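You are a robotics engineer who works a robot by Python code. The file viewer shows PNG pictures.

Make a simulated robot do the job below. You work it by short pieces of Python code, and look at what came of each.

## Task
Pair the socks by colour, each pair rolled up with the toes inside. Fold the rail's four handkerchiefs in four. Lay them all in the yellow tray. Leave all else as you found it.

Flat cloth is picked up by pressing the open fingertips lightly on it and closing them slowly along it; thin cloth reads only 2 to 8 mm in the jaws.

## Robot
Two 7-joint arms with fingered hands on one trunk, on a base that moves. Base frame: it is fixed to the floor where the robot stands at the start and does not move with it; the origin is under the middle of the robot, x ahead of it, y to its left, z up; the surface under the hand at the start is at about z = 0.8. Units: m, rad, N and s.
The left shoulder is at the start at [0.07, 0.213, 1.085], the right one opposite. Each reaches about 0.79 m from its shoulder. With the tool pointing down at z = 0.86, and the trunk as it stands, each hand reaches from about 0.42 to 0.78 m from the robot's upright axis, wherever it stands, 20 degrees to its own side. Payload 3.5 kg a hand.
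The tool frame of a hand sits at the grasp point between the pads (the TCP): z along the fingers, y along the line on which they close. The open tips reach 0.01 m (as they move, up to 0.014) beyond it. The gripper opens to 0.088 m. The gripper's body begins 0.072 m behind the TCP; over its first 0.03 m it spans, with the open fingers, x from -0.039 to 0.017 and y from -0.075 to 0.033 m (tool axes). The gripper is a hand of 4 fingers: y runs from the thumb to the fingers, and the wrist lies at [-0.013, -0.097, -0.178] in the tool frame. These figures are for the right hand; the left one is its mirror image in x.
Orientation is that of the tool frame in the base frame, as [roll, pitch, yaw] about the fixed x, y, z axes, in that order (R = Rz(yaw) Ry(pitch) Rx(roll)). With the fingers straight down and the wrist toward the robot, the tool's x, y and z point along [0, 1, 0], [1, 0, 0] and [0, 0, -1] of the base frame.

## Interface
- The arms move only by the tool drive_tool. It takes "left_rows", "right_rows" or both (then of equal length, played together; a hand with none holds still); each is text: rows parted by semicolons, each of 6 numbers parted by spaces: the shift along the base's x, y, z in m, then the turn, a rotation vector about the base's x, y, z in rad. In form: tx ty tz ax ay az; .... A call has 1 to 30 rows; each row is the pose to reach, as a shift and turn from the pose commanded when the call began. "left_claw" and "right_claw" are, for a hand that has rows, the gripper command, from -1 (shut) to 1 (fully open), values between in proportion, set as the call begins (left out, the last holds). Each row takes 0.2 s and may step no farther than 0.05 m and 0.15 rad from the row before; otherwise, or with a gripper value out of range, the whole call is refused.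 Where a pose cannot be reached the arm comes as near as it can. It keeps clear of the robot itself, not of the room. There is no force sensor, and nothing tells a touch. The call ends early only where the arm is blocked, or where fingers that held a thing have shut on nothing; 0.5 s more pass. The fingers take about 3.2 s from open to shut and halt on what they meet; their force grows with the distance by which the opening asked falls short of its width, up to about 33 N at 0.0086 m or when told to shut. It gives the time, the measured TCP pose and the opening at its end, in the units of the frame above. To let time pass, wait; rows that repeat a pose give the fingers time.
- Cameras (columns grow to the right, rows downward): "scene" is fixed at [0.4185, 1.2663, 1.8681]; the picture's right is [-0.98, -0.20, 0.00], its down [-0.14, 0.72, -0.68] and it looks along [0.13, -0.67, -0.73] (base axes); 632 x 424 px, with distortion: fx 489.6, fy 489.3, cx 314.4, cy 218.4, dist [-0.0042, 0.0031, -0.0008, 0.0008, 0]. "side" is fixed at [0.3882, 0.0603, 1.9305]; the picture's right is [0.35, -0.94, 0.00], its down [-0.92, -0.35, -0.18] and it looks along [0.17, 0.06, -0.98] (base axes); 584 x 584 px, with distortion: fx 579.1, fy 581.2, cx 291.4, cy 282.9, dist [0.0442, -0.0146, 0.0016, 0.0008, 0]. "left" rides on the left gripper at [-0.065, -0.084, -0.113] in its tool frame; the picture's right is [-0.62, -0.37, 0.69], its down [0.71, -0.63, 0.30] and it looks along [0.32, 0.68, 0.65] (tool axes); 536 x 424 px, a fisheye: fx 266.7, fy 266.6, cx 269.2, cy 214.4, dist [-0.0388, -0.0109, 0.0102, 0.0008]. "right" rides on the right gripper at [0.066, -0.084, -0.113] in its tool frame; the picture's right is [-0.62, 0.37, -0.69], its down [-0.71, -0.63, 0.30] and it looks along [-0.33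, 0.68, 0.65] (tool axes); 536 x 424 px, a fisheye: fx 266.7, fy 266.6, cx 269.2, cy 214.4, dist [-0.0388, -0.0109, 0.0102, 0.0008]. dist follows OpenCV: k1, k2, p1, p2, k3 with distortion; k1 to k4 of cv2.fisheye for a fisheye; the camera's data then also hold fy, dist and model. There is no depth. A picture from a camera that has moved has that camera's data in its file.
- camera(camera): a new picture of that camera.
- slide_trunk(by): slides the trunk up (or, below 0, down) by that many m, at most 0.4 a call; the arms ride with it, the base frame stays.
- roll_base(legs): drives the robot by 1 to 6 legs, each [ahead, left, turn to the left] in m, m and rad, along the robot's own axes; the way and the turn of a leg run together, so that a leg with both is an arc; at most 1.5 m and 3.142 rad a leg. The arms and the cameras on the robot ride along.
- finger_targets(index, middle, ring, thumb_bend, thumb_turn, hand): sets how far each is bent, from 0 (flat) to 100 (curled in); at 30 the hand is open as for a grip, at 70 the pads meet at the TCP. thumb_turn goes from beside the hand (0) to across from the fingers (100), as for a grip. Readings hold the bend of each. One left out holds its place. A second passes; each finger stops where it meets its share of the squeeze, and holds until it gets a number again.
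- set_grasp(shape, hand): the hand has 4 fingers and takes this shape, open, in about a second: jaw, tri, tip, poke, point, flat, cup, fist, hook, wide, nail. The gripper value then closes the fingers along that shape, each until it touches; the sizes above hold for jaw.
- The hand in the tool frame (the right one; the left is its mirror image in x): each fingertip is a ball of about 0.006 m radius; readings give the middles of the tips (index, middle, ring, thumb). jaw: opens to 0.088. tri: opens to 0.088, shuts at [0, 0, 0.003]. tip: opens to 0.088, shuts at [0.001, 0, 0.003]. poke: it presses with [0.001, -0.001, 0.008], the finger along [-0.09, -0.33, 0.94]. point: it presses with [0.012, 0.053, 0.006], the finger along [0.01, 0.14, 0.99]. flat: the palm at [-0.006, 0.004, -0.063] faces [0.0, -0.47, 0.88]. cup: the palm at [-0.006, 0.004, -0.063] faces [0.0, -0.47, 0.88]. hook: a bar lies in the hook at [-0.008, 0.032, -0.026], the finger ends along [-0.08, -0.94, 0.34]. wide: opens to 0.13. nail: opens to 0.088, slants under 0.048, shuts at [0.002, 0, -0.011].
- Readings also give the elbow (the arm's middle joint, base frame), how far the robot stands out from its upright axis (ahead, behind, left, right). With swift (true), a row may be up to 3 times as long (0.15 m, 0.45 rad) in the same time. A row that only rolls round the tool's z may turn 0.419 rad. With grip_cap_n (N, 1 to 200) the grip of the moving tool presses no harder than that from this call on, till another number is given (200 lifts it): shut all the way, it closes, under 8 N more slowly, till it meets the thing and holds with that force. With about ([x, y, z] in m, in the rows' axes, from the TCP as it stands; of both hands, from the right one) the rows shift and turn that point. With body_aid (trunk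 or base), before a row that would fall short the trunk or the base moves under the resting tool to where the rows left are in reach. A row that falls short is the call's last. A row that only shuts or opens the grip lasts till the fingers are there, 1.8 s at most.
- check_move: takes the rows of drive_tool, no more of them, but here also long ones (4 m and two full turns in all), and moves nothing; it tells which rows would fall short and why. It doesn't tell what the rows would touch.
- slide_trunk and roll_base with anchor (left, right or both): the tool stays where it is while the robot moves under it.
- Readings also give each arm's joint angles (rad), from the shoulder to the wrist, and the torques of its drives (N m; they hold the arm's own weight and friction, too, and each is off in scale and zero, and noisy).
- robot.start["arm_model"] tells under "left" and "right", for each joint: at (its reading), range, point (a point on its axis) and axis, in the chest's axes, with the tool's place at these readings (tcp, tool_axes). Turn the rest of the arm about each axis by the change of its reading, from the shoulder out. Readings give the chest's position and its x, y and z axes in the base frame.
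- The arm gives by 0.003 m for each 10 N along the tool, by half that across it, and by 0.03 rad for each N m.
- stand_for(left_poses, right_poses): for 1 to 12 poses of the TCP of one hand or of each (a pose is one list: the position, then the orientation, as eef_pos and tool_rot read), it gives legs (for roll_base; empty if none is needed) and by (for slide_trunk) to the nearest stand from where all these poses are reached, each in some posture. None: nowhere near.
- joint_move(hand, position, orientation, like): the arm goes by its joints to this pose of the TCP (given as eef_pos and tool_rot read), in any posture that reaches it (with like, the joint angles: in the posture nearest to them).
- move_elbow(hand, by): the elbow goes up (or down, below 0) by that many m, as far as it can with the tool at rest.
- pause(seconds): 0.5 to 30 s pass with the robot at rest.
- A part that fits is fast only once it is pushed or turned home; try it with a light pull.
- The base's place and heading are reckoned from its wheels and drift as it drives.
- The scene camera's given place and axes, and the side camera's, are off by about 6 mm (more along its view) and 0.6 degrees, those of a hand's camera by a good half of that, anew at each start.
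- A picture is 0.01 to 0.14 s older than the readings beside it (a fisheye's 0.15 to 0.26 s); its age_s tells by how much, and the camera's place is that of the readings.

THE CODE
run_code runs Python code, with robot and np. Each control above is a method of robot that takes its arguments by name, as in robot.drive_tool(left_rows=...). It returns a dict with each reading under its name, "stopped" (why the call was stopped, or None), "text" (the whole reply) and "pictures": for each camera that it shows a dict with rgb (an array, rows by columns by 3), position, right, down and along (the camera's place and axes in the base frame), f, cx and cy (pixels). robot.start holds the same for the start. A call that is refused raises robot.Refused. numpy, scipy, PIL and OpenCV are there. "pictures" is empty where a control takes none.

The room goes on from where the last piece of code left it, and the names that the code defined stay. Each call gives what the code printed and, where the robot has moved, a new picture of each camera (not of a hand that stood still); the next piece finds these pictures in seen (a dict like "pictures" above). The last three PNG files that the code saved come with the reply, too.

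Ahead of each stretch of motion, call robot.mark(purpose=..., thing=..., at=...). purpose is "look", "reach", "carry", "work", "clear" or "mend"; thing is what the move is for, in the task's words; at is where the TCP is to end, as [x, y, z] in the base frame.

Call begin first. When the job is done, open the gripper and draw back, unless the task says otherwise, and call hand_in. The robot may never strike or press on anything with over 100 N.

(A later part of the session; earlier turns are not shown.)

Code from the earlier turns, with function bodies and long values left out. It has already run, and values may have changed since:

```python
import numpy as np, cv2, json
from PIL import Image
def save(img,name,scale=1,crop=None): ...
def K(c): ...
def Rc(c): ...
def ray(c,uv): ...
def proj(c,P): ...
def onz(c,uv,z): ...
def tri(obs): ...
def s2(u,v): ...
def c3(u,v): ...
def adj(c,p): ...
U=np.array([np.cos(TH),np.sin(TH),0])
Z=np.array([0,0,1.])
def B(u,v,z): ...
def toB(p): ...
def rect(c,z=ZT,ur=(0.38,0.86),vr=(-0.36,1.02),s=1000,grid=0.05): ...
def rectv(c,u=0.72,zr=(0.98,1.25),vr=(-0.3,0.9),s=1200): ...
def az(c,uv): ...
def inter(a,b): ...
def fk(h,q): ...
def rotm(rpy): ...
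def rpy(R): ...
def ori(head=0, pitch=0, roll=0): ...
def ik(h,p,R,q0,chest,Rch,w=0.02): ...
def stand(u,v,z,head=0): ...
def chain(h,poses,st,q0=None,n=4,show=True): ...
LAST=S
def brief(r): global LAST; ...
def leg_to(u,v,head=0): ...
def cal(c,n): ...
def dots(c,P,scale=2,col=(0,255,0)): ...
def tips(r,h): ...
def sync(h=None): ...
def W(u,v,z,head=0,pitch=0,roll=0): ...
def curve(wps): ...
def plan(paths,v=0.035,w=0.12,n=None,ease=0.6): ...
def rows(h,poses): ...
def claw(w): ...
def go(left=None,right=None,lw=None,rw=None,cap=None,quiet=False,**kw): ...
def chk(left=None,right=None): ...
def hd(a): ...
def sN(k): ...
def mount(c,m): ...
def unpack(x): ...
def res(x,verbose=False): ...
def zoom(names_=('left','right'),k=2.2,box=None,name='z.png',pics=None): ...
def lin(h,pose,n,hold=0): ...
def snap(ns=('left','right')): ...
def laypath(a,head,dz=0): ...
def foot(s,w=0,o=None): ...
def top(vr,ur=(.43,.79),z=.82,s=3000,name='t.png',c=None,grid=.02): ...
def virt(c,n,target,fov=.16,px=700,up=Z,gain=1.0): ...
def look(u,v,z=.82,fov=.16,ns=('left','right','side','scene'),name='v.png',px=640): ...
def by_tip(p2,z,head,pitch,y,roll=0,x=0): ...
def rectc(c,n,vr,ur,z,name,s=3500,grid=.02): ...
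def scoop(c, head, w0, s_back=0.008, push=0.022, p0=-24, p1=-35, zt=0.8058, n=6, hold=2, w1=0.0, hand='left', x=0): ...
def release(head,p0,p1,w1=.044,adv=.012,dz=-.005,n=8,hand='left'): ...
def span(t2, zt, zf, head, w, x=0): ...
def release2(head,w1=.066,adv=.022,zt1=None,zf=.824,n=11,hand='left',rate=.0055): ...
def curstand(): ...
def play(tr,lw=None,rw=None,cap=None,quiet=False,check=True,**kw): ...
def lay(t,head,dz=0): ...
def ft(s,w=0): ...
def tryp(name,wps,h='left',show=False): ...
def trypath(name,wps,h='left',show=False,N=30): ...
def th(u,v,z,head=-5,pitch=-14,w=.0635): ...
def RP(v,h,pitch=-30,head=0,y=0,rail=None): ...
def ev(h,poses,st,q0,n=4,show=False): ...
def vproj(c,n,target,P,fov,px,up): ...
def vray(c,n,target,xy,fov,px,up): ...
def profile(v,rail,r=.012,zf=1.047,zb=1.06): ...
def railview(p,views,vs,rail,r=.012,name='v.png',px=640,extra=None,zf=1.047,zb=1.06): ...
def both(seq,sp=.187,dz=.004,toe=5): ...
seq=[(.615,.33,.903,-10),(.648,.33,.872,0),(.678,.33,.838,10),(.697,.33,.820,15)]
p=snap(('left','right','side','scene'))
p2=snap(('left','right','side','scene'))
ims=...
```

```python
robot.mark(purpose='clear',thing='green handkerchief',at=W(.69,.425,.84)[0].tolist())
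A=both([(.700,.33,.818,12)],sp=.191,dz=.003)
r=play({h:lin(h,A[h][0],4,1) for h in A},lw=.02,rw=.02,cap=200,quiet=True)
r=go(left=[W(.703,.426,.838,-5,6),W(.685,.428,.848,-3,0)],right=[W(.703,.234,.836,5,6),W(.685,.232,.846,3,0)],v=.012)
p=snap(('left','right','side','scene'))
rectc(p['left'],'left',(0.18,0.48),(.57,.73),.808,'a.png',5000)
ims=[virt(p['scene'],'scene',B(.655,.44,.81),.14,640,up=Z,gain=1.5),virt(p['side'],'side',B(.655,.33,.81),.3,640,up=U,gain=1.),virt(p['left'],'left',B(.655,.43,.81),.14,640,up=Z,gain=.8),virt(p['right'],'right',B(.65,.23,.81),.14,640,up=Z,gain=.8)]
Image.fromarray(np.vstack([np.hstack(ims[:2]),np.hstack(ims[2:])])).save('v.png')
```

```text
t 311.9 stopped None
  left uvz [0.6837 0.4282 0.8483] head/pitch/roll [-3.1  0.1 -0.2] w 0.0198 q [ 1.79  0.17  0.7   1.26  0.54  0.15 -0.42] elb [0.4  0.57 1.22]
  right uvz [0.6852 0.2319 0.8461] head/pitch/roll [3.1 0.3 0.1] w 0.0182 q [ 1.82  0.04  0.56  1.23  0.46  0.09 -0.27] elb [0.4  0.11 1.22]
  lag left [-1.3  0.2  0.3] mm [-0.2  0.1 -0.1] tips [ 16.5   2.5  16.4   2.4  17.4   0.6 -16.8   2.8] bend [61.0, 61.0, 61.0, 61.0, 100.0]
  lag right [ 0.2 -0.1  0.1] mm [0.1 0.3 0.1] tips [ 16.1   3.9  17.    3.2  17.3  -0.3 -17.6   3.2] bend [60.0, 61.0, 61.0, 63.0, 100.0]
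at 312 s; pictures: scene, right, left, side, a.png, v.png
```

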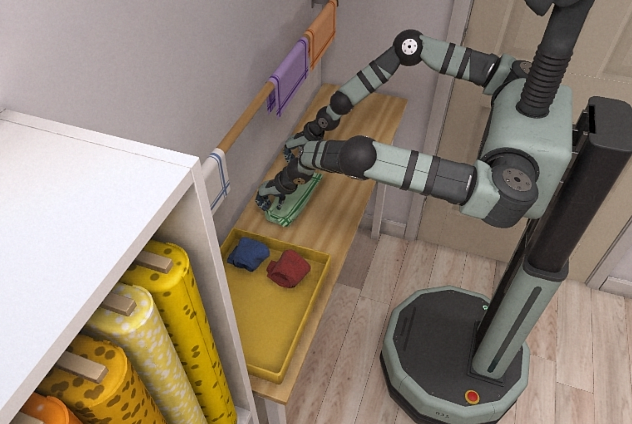

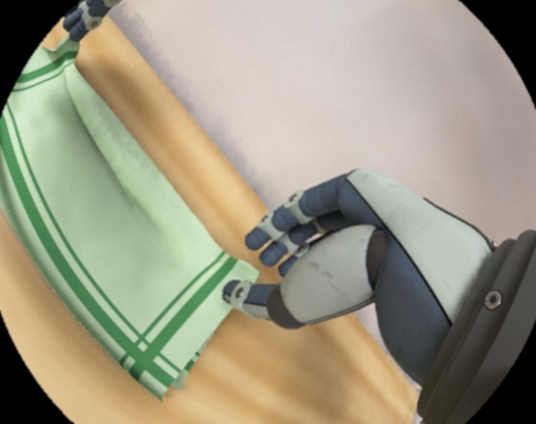

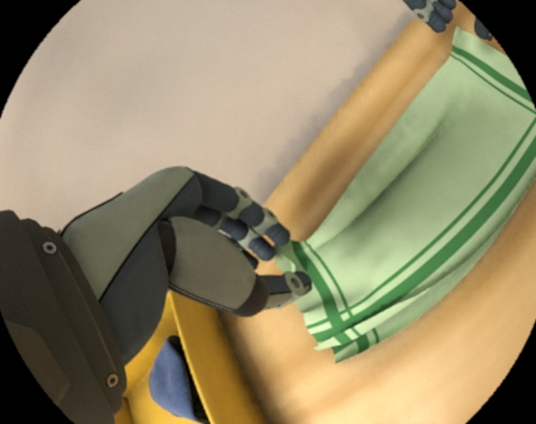

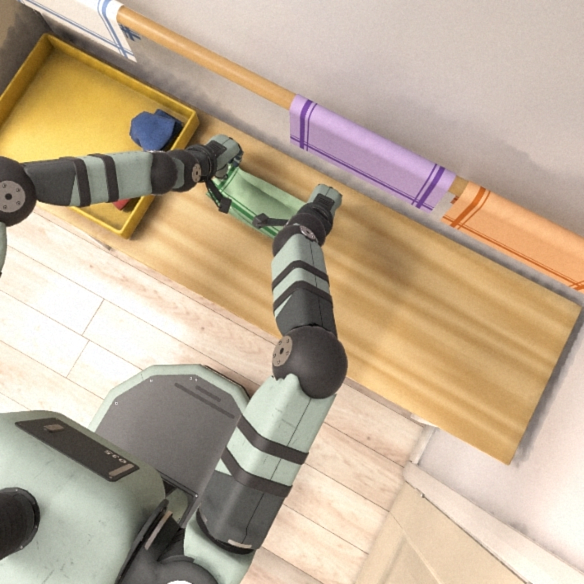

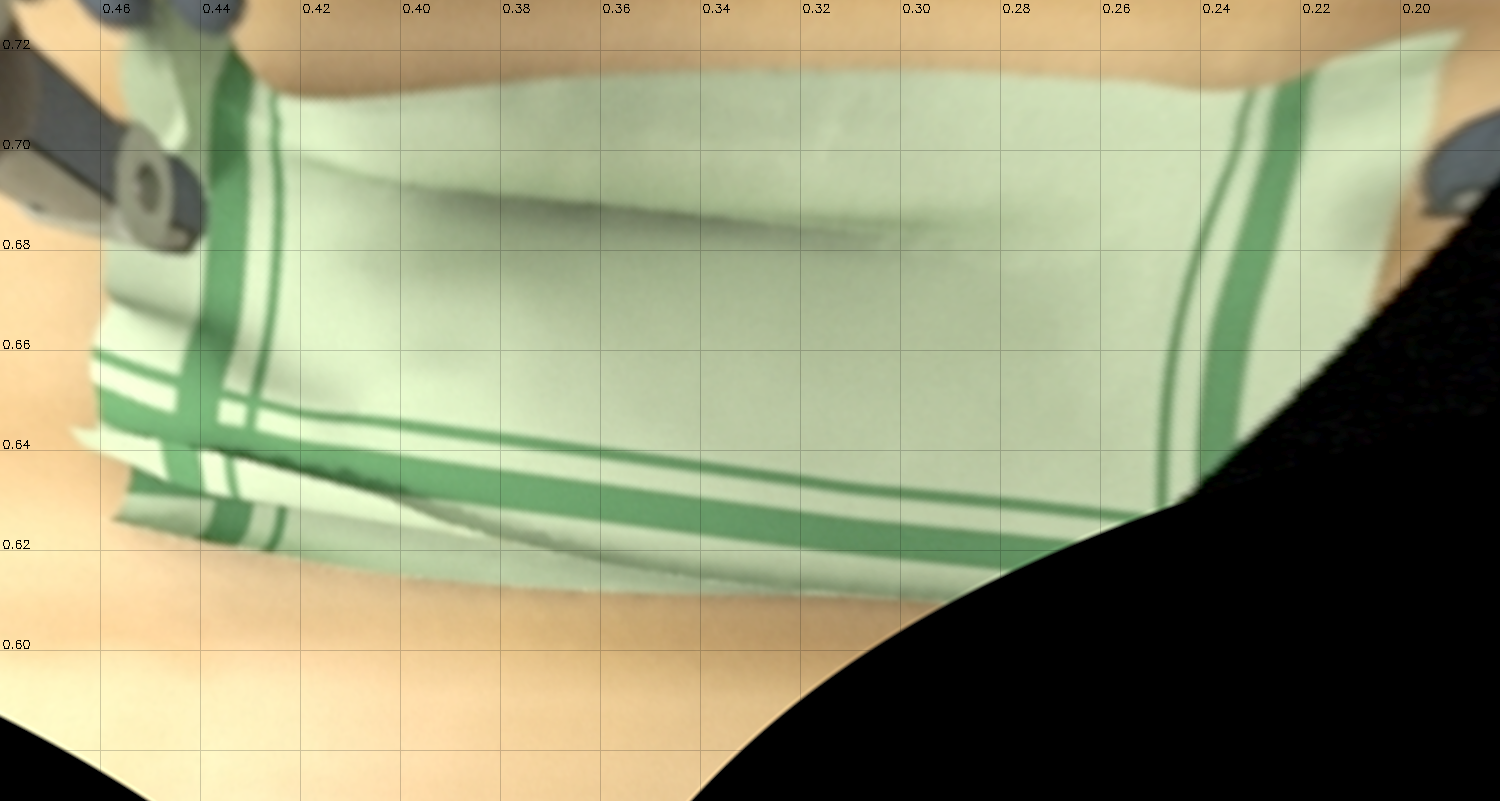

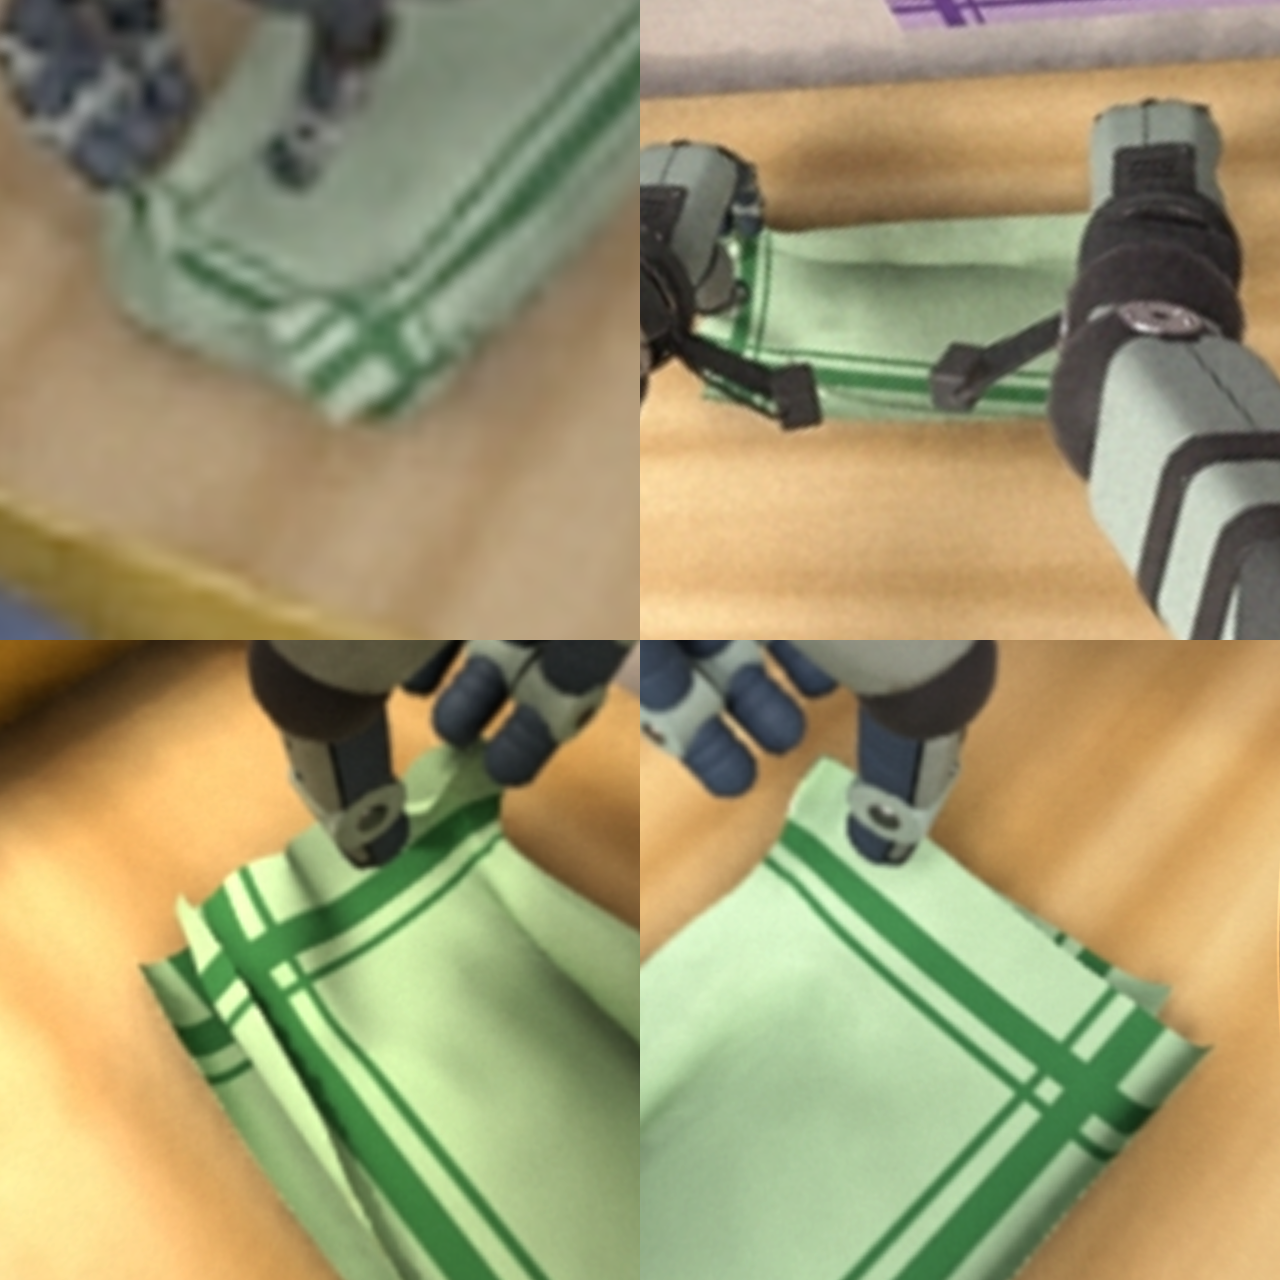

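```python
robot.mark(purpose='mend',thing='green handkerchief',at=W(.655,.434,.811)[0].tolist())
r=go(left=[W(.675,.433,.832,0,3),W(.684,.434,.818,0,3),W(.688,.434,.8108,0,1)],right=[W(.675,.232,.830,0,3),W(.684,.232,.816,0,3),W(.688,.232,.8088,0,1)],v=.008)
p=snap(('left','right','side','scene'))
def four(p,u=.655,vl=.43,vr=.23,name='v.png'):
    ims=[virt(p['scene'],'scene',B(u,vl,.81),.16,640,up=Z,gain=1.5),virt(p['side'],'side',B(u,(vl+vr)/2,.81),.32,640,up=U,gain=1.),virt(p['left'],'left',B(u,vl-.01,.81),.16,640,up=Z,gain=.8),virt(p['right'],'right',B(u,vr+.01,.81),.16,640,up=Z,gain=.8)]
    Image.fromarray(np.vstack([np.hstack(ims[:2]),np.hstack(ims[2:])])).save(name)
four(p)
```

```text
t 313.9 stopped None
  left uvz [0.6868 0.4349 0.8121] head/pitch/roll [-0.   1.1 -0.1] w 0.02 q [ 1.69  0.13  0.68  1.14  0.52  0.14 -0.39] elb [0.41 0.55 1.19]
  right uvz [0.6874 0.2315 0.8086] head/pitch/roll [ 0.   1.  -0.1] w 0.0182 q [ 1.71 -0.    0.54  1.1   0.47  0.08 -0.24] elb [0.4  0.12 1.19]
  lag left [-1.2  0.9  1.3] mm [-0.1  0.1 -0. ] tips [ 15.2   2.5  14.6   3.   17.4   0.6 -16.8   2.8] bend [62.0, 62.0, 61.0, 61.0, 100.0]
  lag right [-0.6 -0.5 -0.2] mm [-0.1  0.   0. ] tips [ 16.1   3.9  17.    3.2  17.3  -0.3 -17.6   3.2] bend [60.0, 61.0, 61.0, 63.0, 100.0]
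at 314 s; pictures: scene, right, left, side, v.png
```

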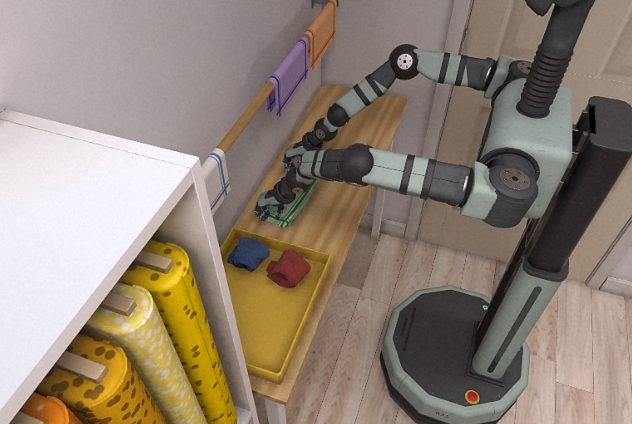

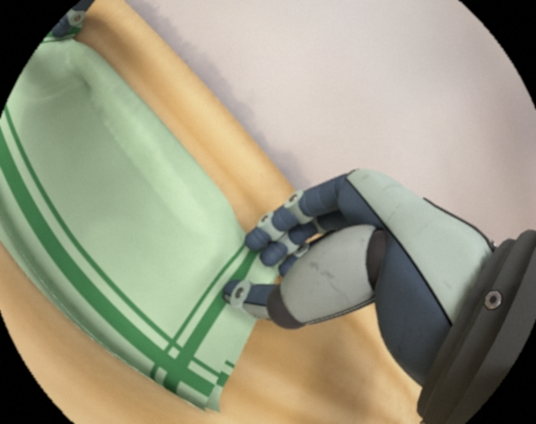

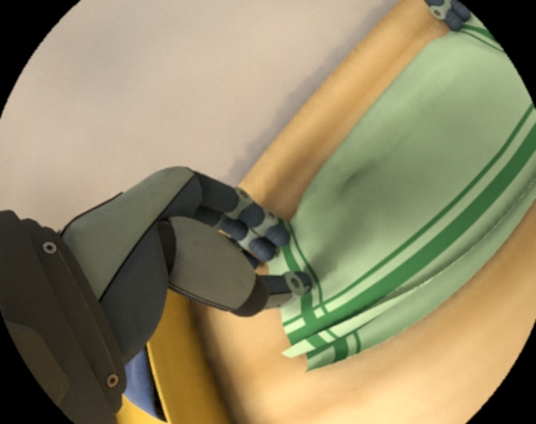

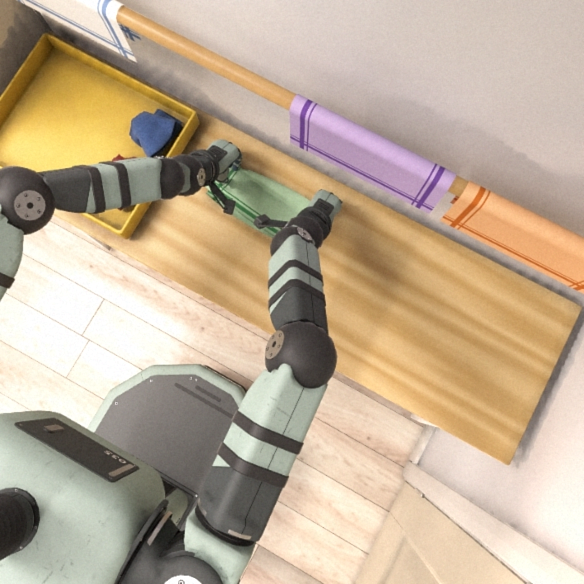

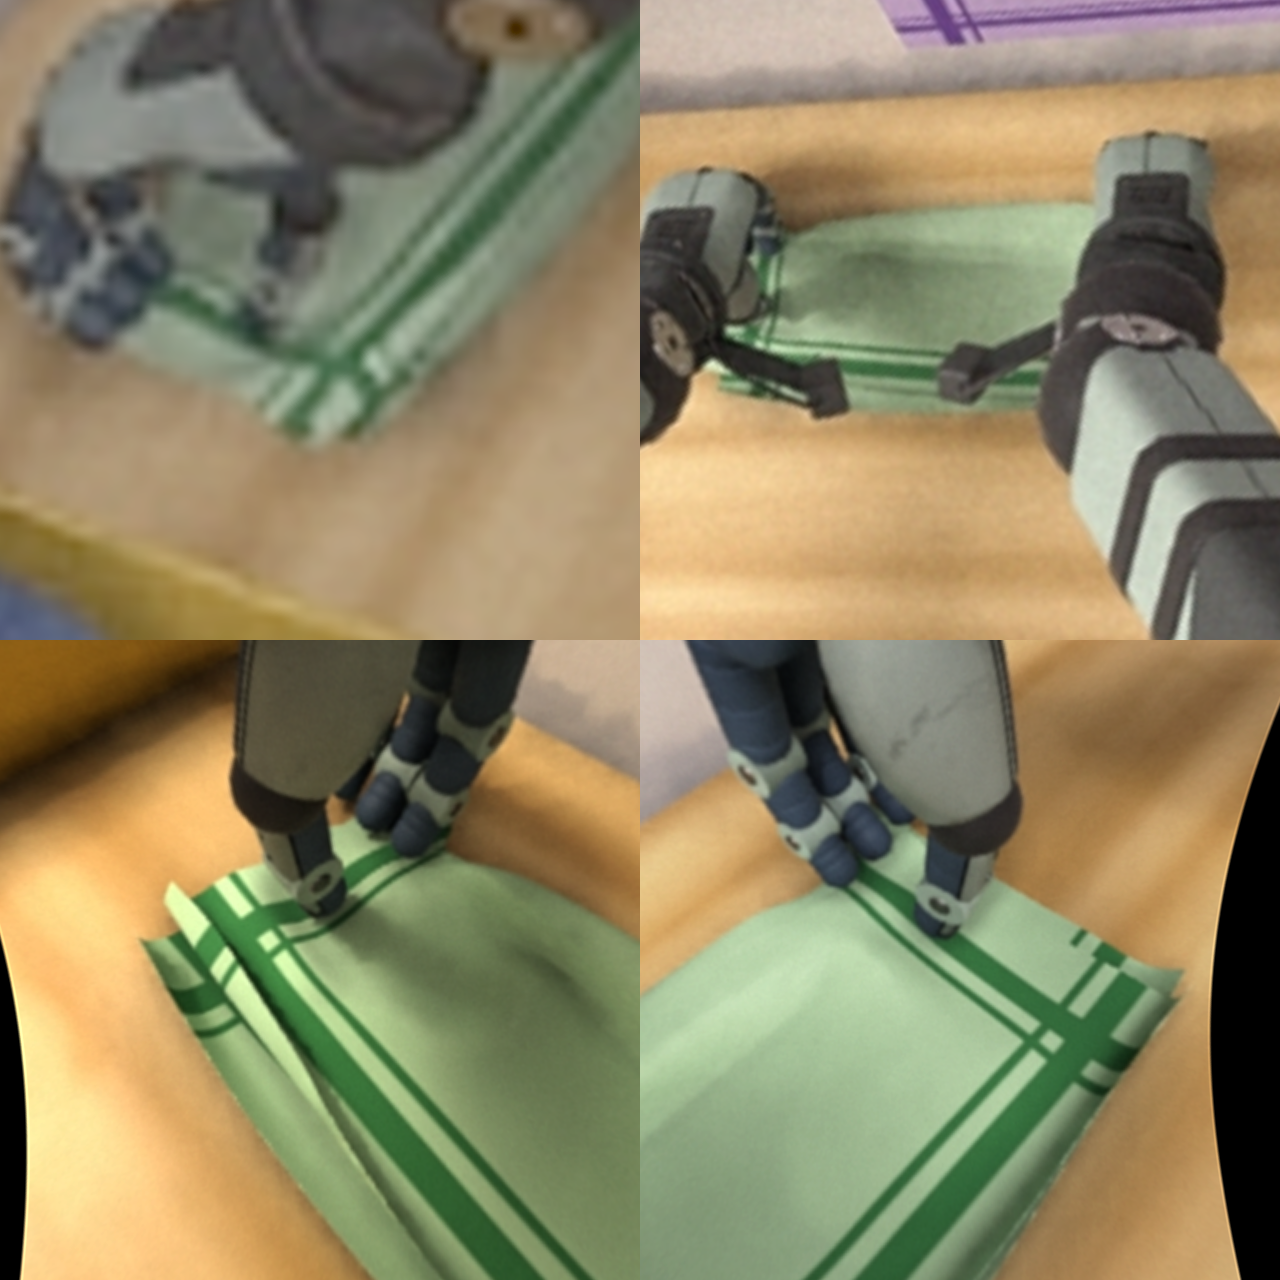

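```python
def spread(v,z,uf,w0,w1,head=0,p0=1,p1=-.5,n=14):
    tr=[]
    for i in range(1,n+1):
        w=min(w1,w0+.0055*(i-.5)); f=(w-w0)/(w1-w0)
        c=np.array([uf,v])-(w/2+.0065)*hd(head)
        tr.append(W(c[0],c[1],z-.0008*f,head,p0+(p1-p0)*f))
    return tr
r=play({'left':spread(.434,.8108,.7045,.02,.088),'right':spread(.232,.8078,.7045,.02,.088)},lw=.088,rw=.088)
p=snap(('left','right','side','scene'));four(p)
```

```text
t 317.1 stopped None
  left uvz [0.6527 0.4344 0.8116] head/pitch/roll [-0.1 -0.7  0.1] w 0.079 q [ 1.75  0.19  0.67  1.38  0.54  0.31 -0.32] elb [0.4  0.57 1.2 ]
  right uvz [0.6539 0.2314 0.8071] head/pitch/roll [ 0.1 -0.5 -0.1] w 0.0814 q [ 1.77  0.04  0.55  1.33  0.48  0.25 -0.17] elb [0.4  0.11 1.21]
  lag left [-1.3  0.4  1.6] mm [ 0.1 -0.2 -0.1] tips [ 49.5   1.4  50.1   2.6  51.   -0.2 -50.4   1. ] bend [32.0, 30.0, 30.0, 36.0, 97.0]
  lag right [-0.1 -0.6  0.1] mm [-0.1  0.   0.1] tips [ 49.    3.9  50.6   2.9  49.3  -0.1 -50.5   1.2] bend [31.0, 30.0, 30.0, 35.0, 97.0]
at 318 s; pictures: scene, right, left, side, v.png
```

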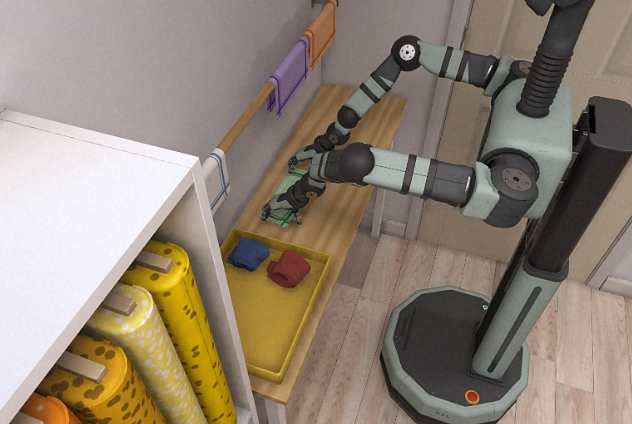

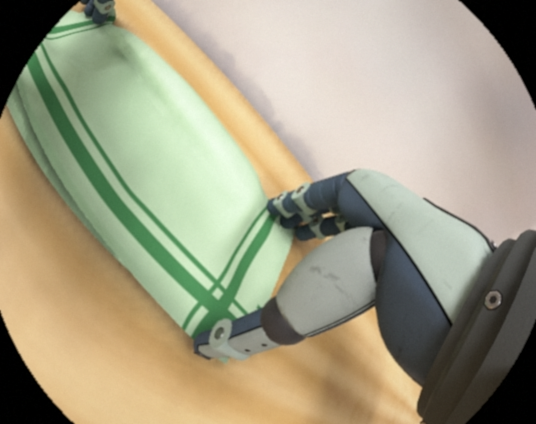

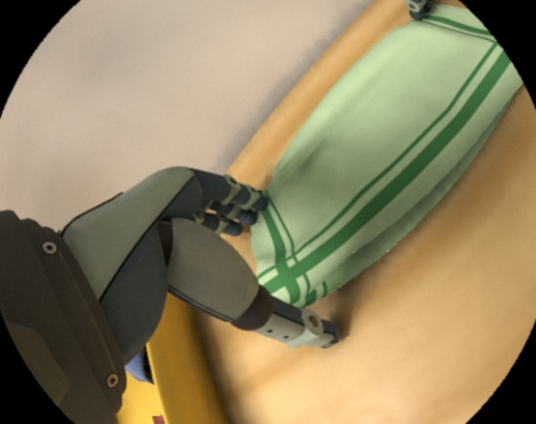

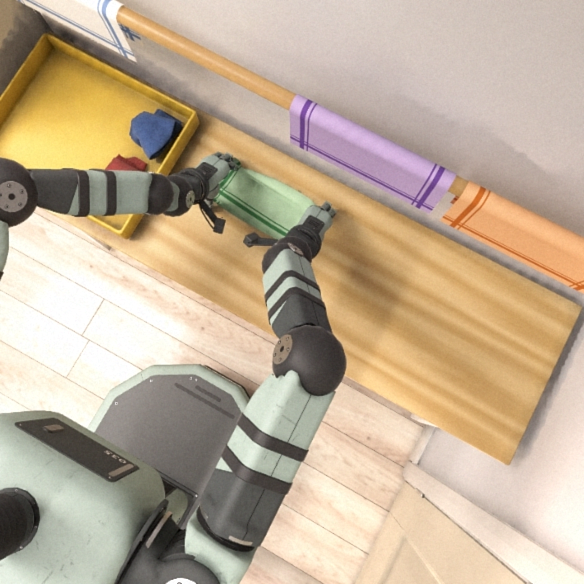

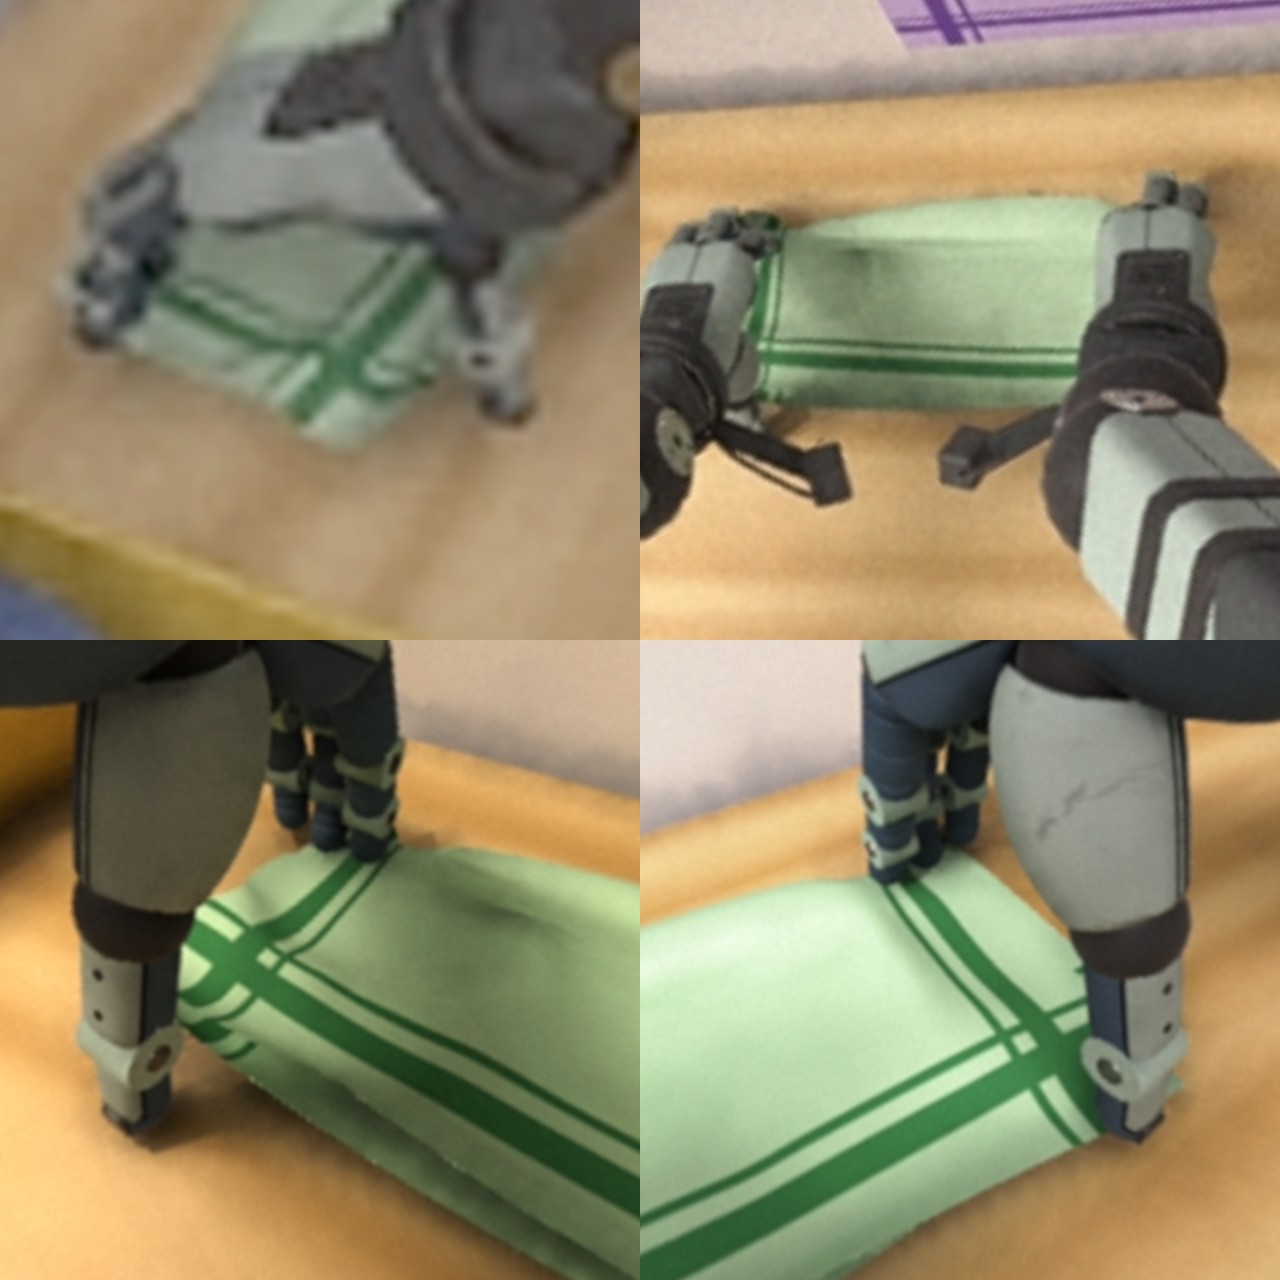

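```python
def flip_path(c0,c1,head,zmax=.905,p0=-25,p1=35,z1=.824,n=6,z0=.814):
    c0=np.array(c0);c1=np.array(c1);out=[]
    for i in range(1,n+1):
        f=i/n;t=np.pi*f
        c=c0+(c1-c0)*(1-np.cos(t))/2
        out.append(W(c[0],c[1],z0+(z1-z0)*f+(zmax-(z0+z1)/2)*np.sin(t),head,p0+(p1-p0)*f))
    return out
for H in (-90,-80):
    a,tr=scoop((0.662,0.460),H,.032,s_back=.009,push=.02,p0=-4,p1=-15,zt=.8075,n=6)
    seq=[W(.655,.44,.85,-20,0),W(.662,.45,.85,H,-4),a,tr[-1]]+flip_path((.662,.44),(.662,.22),H,p0=-15)
    trypath(H,seq,show=True)
```

```text
-90 : left hand would fall short: row 9, 10, 11, 12, 13, 23, 24, 25, 26, 27, 28, 29, 30 (row 9: the arm is stretched; short by 0.004 m and 0.0 rad; no clear posture reaches the last pose from here; it does 
left [0.655 0.44  0.85 ] err 0.0000 [ 1.86  0.29  0.59  1.42  0.29  0.1  -0.68] elbow [0.39 0.6  1.23] wrist [0.57 0.48 1.03]
left [0.662 0.45  0.85 ] err 0.0002 [ 1.46  0.2   0.6   0.44 -0.31 -1.16 -1.51] elbow [0.4  0.58 1.12] wrist [0.67 0.56 1.02]
left [0.662 0.447 0.812] err 0.0031 [ 1.32  0.1   0.74  0.2   0.   -1.25 -1.82] elbow [0.39 0.54 1.08] wrist [0.67 0.56 0.98]
left [0.662 0.442 0.813] err 0.0115 [ 1.24  0.13  0.95  0.12 -0.   -1.34 -1.91] elbow [0.39 0.57 1.08] wrist [0.66 0.58 0.96]
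left [0.662 0.425 0.859] err 0.0057 [ 1.38  0.    0.88  0.06  0.48 -1.34 -2.19] elbow [0.4  0.51 1.1 ] wrist [0.67 0.54 1.02]
left [0.662 0.385 0.892] err 0.0001 [ 1.48 -0.13  0.8   0.07  0.71 -1.27 -2.24] elbow [0.4  0.47 1.13] wrist [0.67 0.48 1.07]
left [0.662 0.33  0.905] err 0.0002 [ 1.56 -0.23  0.62  0.21  0.46 -1.21 -1.83] elbow [0.39 0.45 1.15] wrist [0.67 0.39 1.1 ]
left [0.662 0.275 0.895] err 0.0182 [ 1.47 -0.37  0.28  0.06  0.01 -1.27 -1.26] elbow [0.39 0.43 1.16] wrist [0.65 0.32 1.1 ]
left [0.662 0.235 0.865] err 0.0643 [ 1.59 -0.37  0.19  0.41 -0.15 -1.07 -1.03] elbow [0.38 0.42 1.13] wrist [0.65 0.31 1.07]
left [0.662 0.22  0.824] err 0.1072 [ 1.53 -0.37 -0.11  0.36 -0.58 -1.04 -0.54] elbow [0.37 0.43 1.09] wrist [0.63 0.29 1.04]
-80 : left hand would fall short: row 24, 25, 26, 27, 28, 29, 30 (row 24: the arm is stretched; short by 0.017 m and 0.052 rad; no clear posture reaches the last pose from here; it does with the base 0.141 
left [0.655 0.44  0.85 ] err 0.0000 [ 1.86  0.29  0.59  1.42  0.29  0.1  -0.68] elbow [0.39 0.6  1.23] wrist [0.57 0.48 1.03]
left [0.662 0.45  0.85 ] err 0.0001 [ 1.6   0.27  0.52  0.76 -0.3  -0.88 -1.41] elbow [0.4  0.6  1.16] wrist [0.66 0.56 1.02]
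left [0.664 0.447 0.812] err 0.0002 [ 1.45  0.22  0.57  0.56 -0.29 -0.93 -1.44] elbow [0.4  0.58 1.11] wrist [0.66 0.56 0.98]
left [0.665 0.442 0.813] err 0.0002 [ 1.3   0.25  0.81  0.39 -0.35 -1.06 -1.51] elbow [0.39 0.59 1.08] wrist [0.65 0.58 0.96]
left [0.662 0.425 0.859] err 0.0002 [ 1.61  0.26  0.53  0.78 -0.34 -0.85 -1.36] elbow [0.4  0.59 1.16] wrist [0.65 0.54 1.02]
left [0.662 0.385 0.892] err 0.0000 [ 1.75  0.11  0.46  0.85 -0.21 -0.83 -1.28] elbow [0.41 0.55 1.2 ] wrist [0.66 0.48 1.07]
left [0.662 0.33  0.905] err 0.0002 [ 1.75 -0.1   0.42  0.69 -0.08 -0.92 -1.19] elbow [0.4  0.49 1.2 ] wrist [0.66 0.4  1.1 ]
left [0.662 0.275 0.895] err 0.0103 [ 1.52 -0.35  0.27  0.17  0.   -1.17 -1.09] elbow [0.39 0.43 1.14] wrist [0.66 0.32 1.1 ]
left [0.662 0.235 0.865] err 0.0546 [ 1.42 -0.37  0.08  0.06 -0.26 -1.21 -0.78] elbow [0.39 0.42 1.15] wrist [0.64 0.3  1.07]
left [0.662 0.22  0.824] err 0.1105 [ 1.36 -0.37 -0.03  0.06 -0.39 -1.24 -0.52] elbow [0.39 0.43 1.13] wrist [0.63 0.3  1.04]
at 320 s; pictures: scene, side
```

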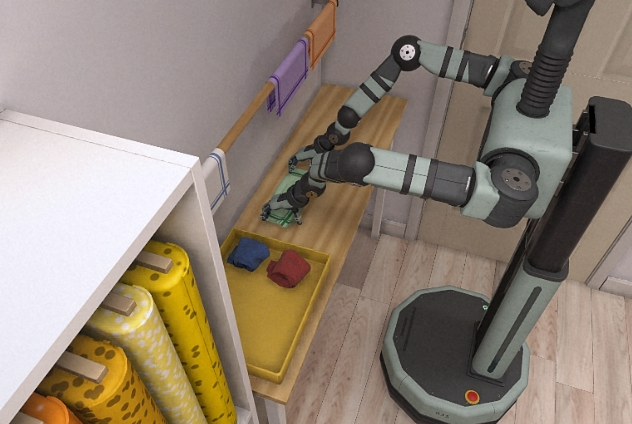

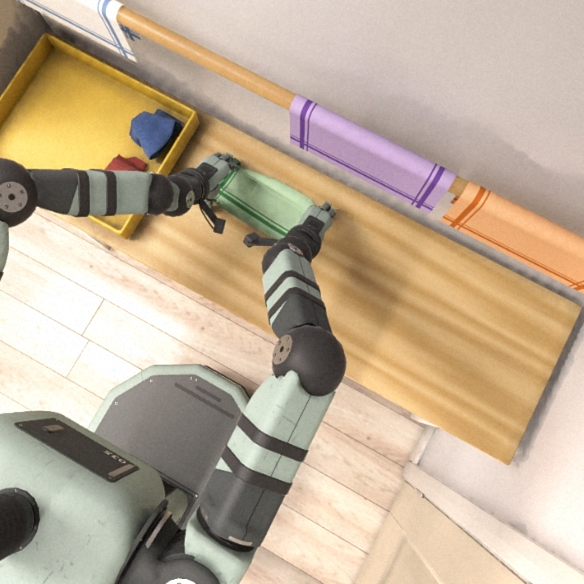

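```python
st=curstand()
for uc in (.52,.56):
  for vc in (.33,.38):
    for H in (-90,-75):
        c0=np.array([uc,vc])-.125*hd(H);c1=np.array([uc,vc])+.115*hd(H)
        a,tr=scoop(c0,H,.032,s_back=.009,push=.02,p0=-4,p1=-15,zt=.8075,n=6)
        cc=np.array([uc,vc])
        a2,tr2=scoop(cc,H,.04,s_back=.009,push=.02,p0=-20,p1=-30,zt=.8075,n=6)
        seq=[W(*c0,.85,-20,0),W(*c0,.85,H,-4),a,tr[-1]]+flip_path(c0+.02*hd(H),c1,H,p0=-15,p1=30)+[W(*c1,.85,H,0),a2,tr2[-1]]
        print(uc,vc,H,ev('left',seq,st,LAST['left_joint angles'],n=3)[0])
```

```text
0.52 0.33 -90 err 0.013 margin [0.47 0.89 0.84 0.94 0.87 0.72 0.52 0.28 0.06 0.03 0.51 0.78 0.72] elbow v 0.40..0.67 z 1.06..1.30 u<0.40
0.52 0.33 -75 err 0.023 margin [0.35 0.63 0.72 0.76 0.65 0.67 0.56 0.31 0.07 0.03 0.51 0.9  0.96] elbow v 0.40..0.70 z 1.07..1.30 u<0.41
0.52 0.38 -90 err 0.000 margin [0.46 0.94 0.93 1.03 0.92 0.81 0.62 0.39 0.18 0.03 0.48 0.88 0.92] elbow v 0.41..0.70 z 1.12..1.30 u<0.40
0.52 0.38 -75 err 0.000 margin [0.34 0.66 0.74 0.79 0.66 0.65 0.67 0.43 0.2  0.03 0.5  0.89 0.96] elbow v 0.41..0.73 z 1.13..1.30 u<0.40
0.56 0.33 -90 err 0.031 margin [0.63 0.82 0.78 0.88 0.81 0.66 0.46 0.24 0.03 0.03 0.38 0.81 0.83] elbow v 0.40..0.66 z 1.08..1.28 u<0.41
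0.56 0.33 -75 err 0.049 margin [0.5  0.8  0.88 0.93 0.83 0.73 0.51 0.26 0.03 0.03 0.37 0.86 0.9 ] elbow v 0.41..0.68 z 1.10..1.28 u<0.41
0.56 0.38 -90 err 0.003 margin [0.62 0.91 0.87 0.96 0.89 0.75 0.56 0.34 0.13 0.03 0.55 0.93 0.91] elbow v 0.41..0.68 z 1.09..1.29 u<0.41
0.56 0.38 -75 err 0.014 margin [0.49 0.83 0.92 0.97 0.84 0.83 0.62 0.38 0.15 0.03 0.52 0.97 1.01] elbow v 0.41..0.71 z 1.10..1.29 u<0.41
at 320 s; pictures: none, as the robot has not moved
```

```python
du,dv=-.125,.033
L=[W(.6535+du*f,.434+dv*f,.8098,0,1.0) for f in (.5,1)];Rr=[W(.6535+du*f,.232+dv*f,.8058,0,.3) for f in (.5,1)]
robot.mark(purpose='carry',thing='green handkerchief',at=L[-1][0].tolist())
r=go(left=L,right=Rr,v=.016)
p=snap(('left','right','side','scene'));four(p,.53,.465,.265)
```

```text
t 322.8 stopped None
  left uvz [0.5271 0.4675 0.812 ] head/pitch/roll [-0.2  0.5 -0.1] w 0.0787 q [ 1.87  0.38  0.62  1.96  0.6   0.65 -0.18] elb [0.38 0.63 1.23]
  right uvz [0.5283 0.2642 0.8076] head/pitch/roll [ 0.1 -0.1  0. ] w 0.0814 q [ 1.87 -0.    0.64  1.83  0.72  0.56  0.19] elb [0.4  0.13 1.24]
  lag left [-1.4  0.5  2.2] mm [-0.1 -0.5 -0.2] tips [ 49.5   1.4  50.1   2.6  51.   -0.2 -50.4   1. ] bend [32.0, 30.0, 30.0, 36.0, 97.0]
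  lag right [-0.2 -0.8  1.8] mm [ 0.  -0.4  0.1] tips [ 49.    3.9  50.8   3.   49.3  -0.1 -50.5   1.2] bend [31.0, 30.0, 30.0, 35.0, 97.0]
at 323 s; pictures: scene, right, left, side, v.png
```

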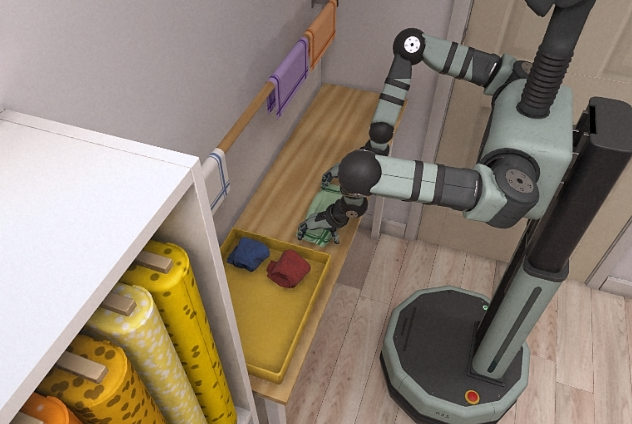

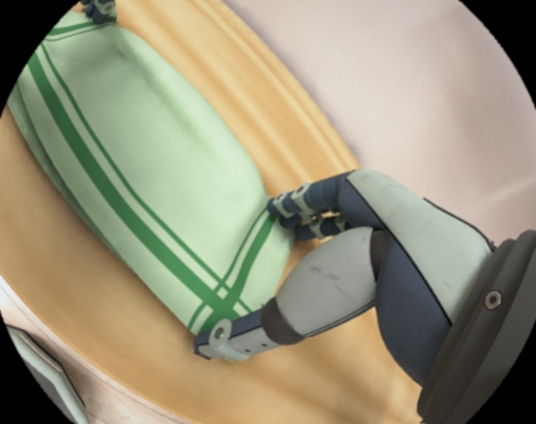

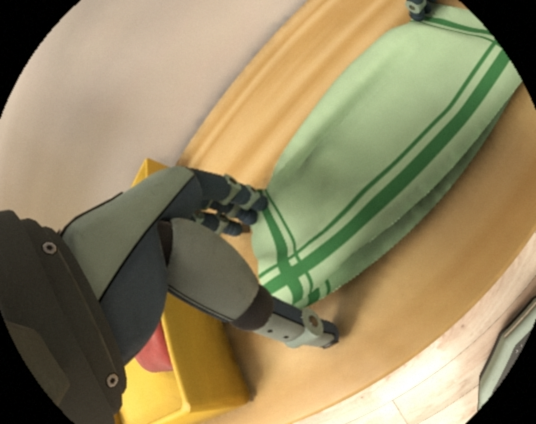

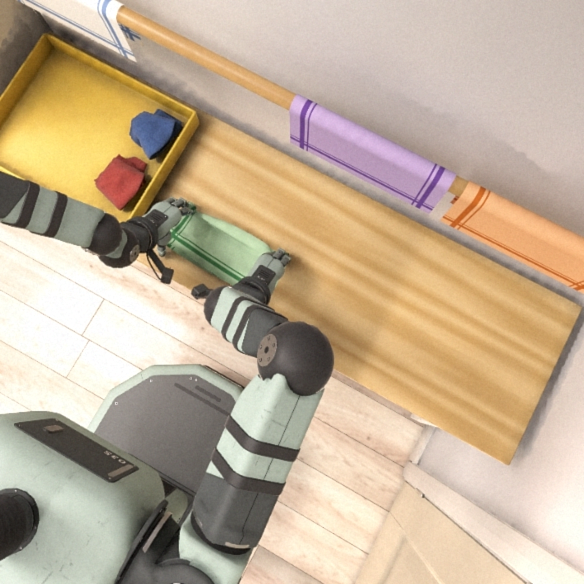

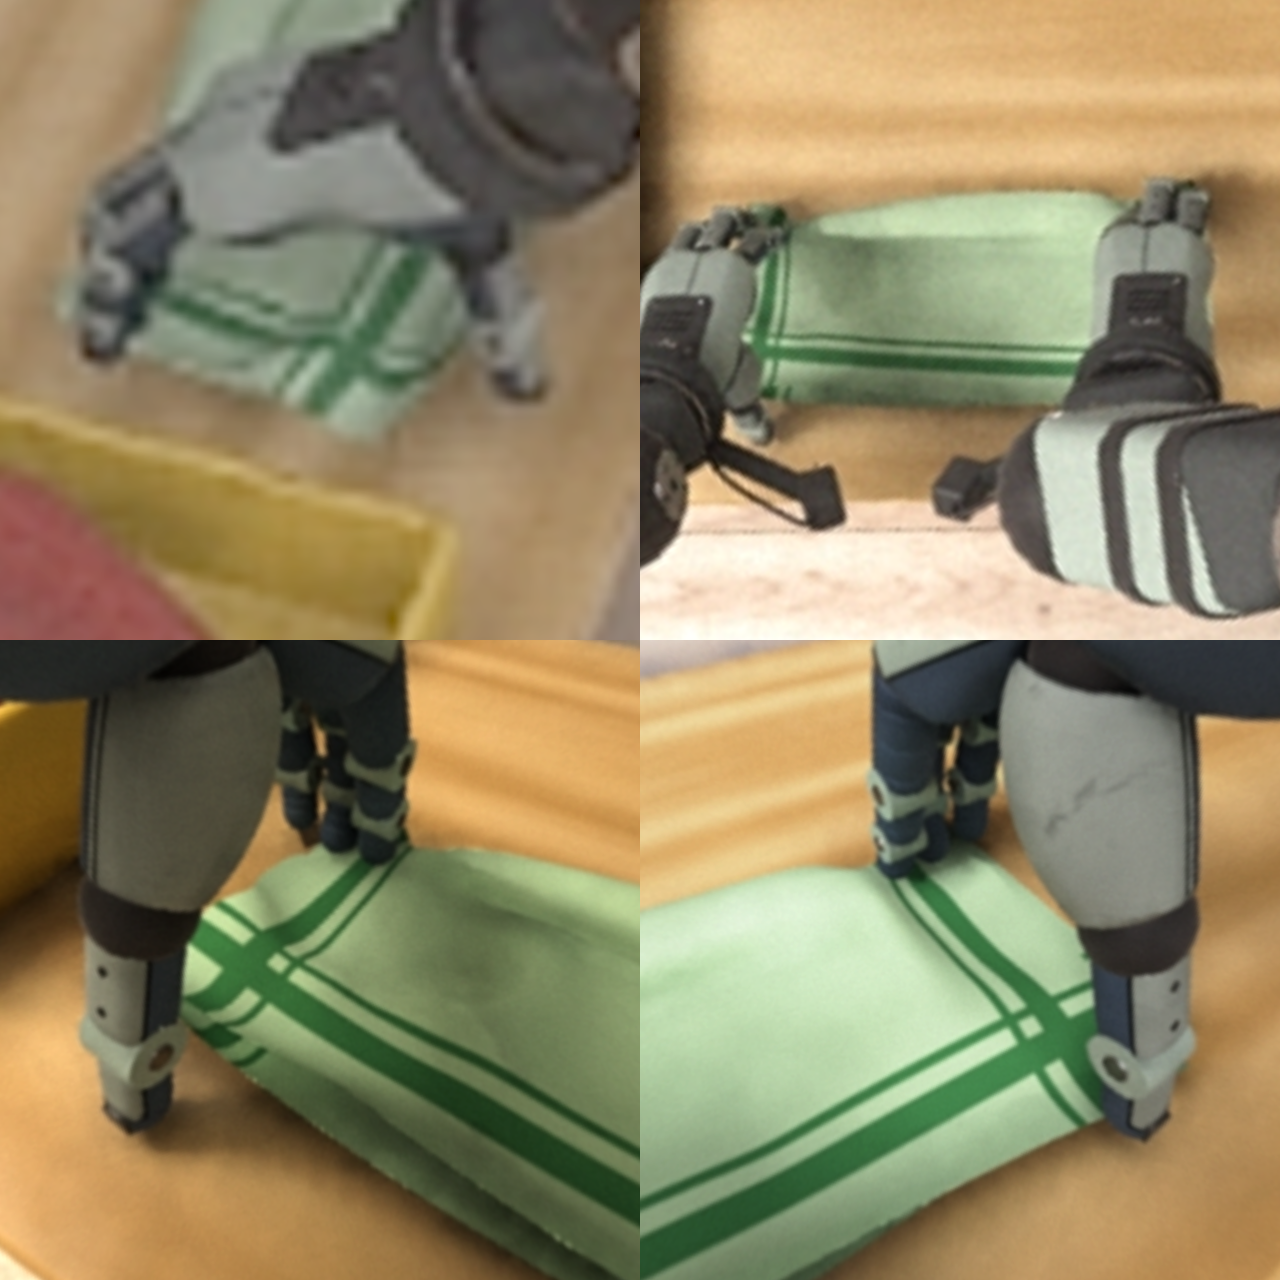

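```python
H=-90
seq=[W(.529,.468,.838,-8,0),W(.533,.474,.85,-50,-2),W(.537,.480,.838,H,-4)]
robot.mark(purpose='reach',thing='green handkerchief',at=W(.537,.48,.812)[0].tolist())
r=go(left=seq,lw=.032,v=.02,w=.13)
p=snap(('left','right','side','scene'))
rectc(p['left'],'left',(0.40,0.56),(.47,.62),.806,'a.png',5000)
four(p,.54,.48,.44)
```

```text
t 327.7 stopped None
  left uvz [0.536  0.4801 0.8377] head/pitch/roll [-89.9  -4.   -0.4] w 0.0334 q [ 1.89  0.5   0.36  1.5  -0.22 -0.63 -1.77] elb [0.37 0.67 1.23]
  right uvz [0.5281 0.2648 0.8078] head/pitch/roll [ 0.1 -0.1  0. ] w 0.0814 q [ 1.87 -0.    0.64  1.84  0.72  0.56  0.19] elb [0.4  0.13 1.24]
  lag left [-1.   0.1 -0.3] mm [0.  0.4 0.1] tips [ 21.7   3.4  22.4   3.9  22.7   0.  -23.5   1.7] bend [55.0, 55.0, 55.0, 55.0, 100.0]
at 328 s; pictures: scene, left, side, a.png, v.png
```

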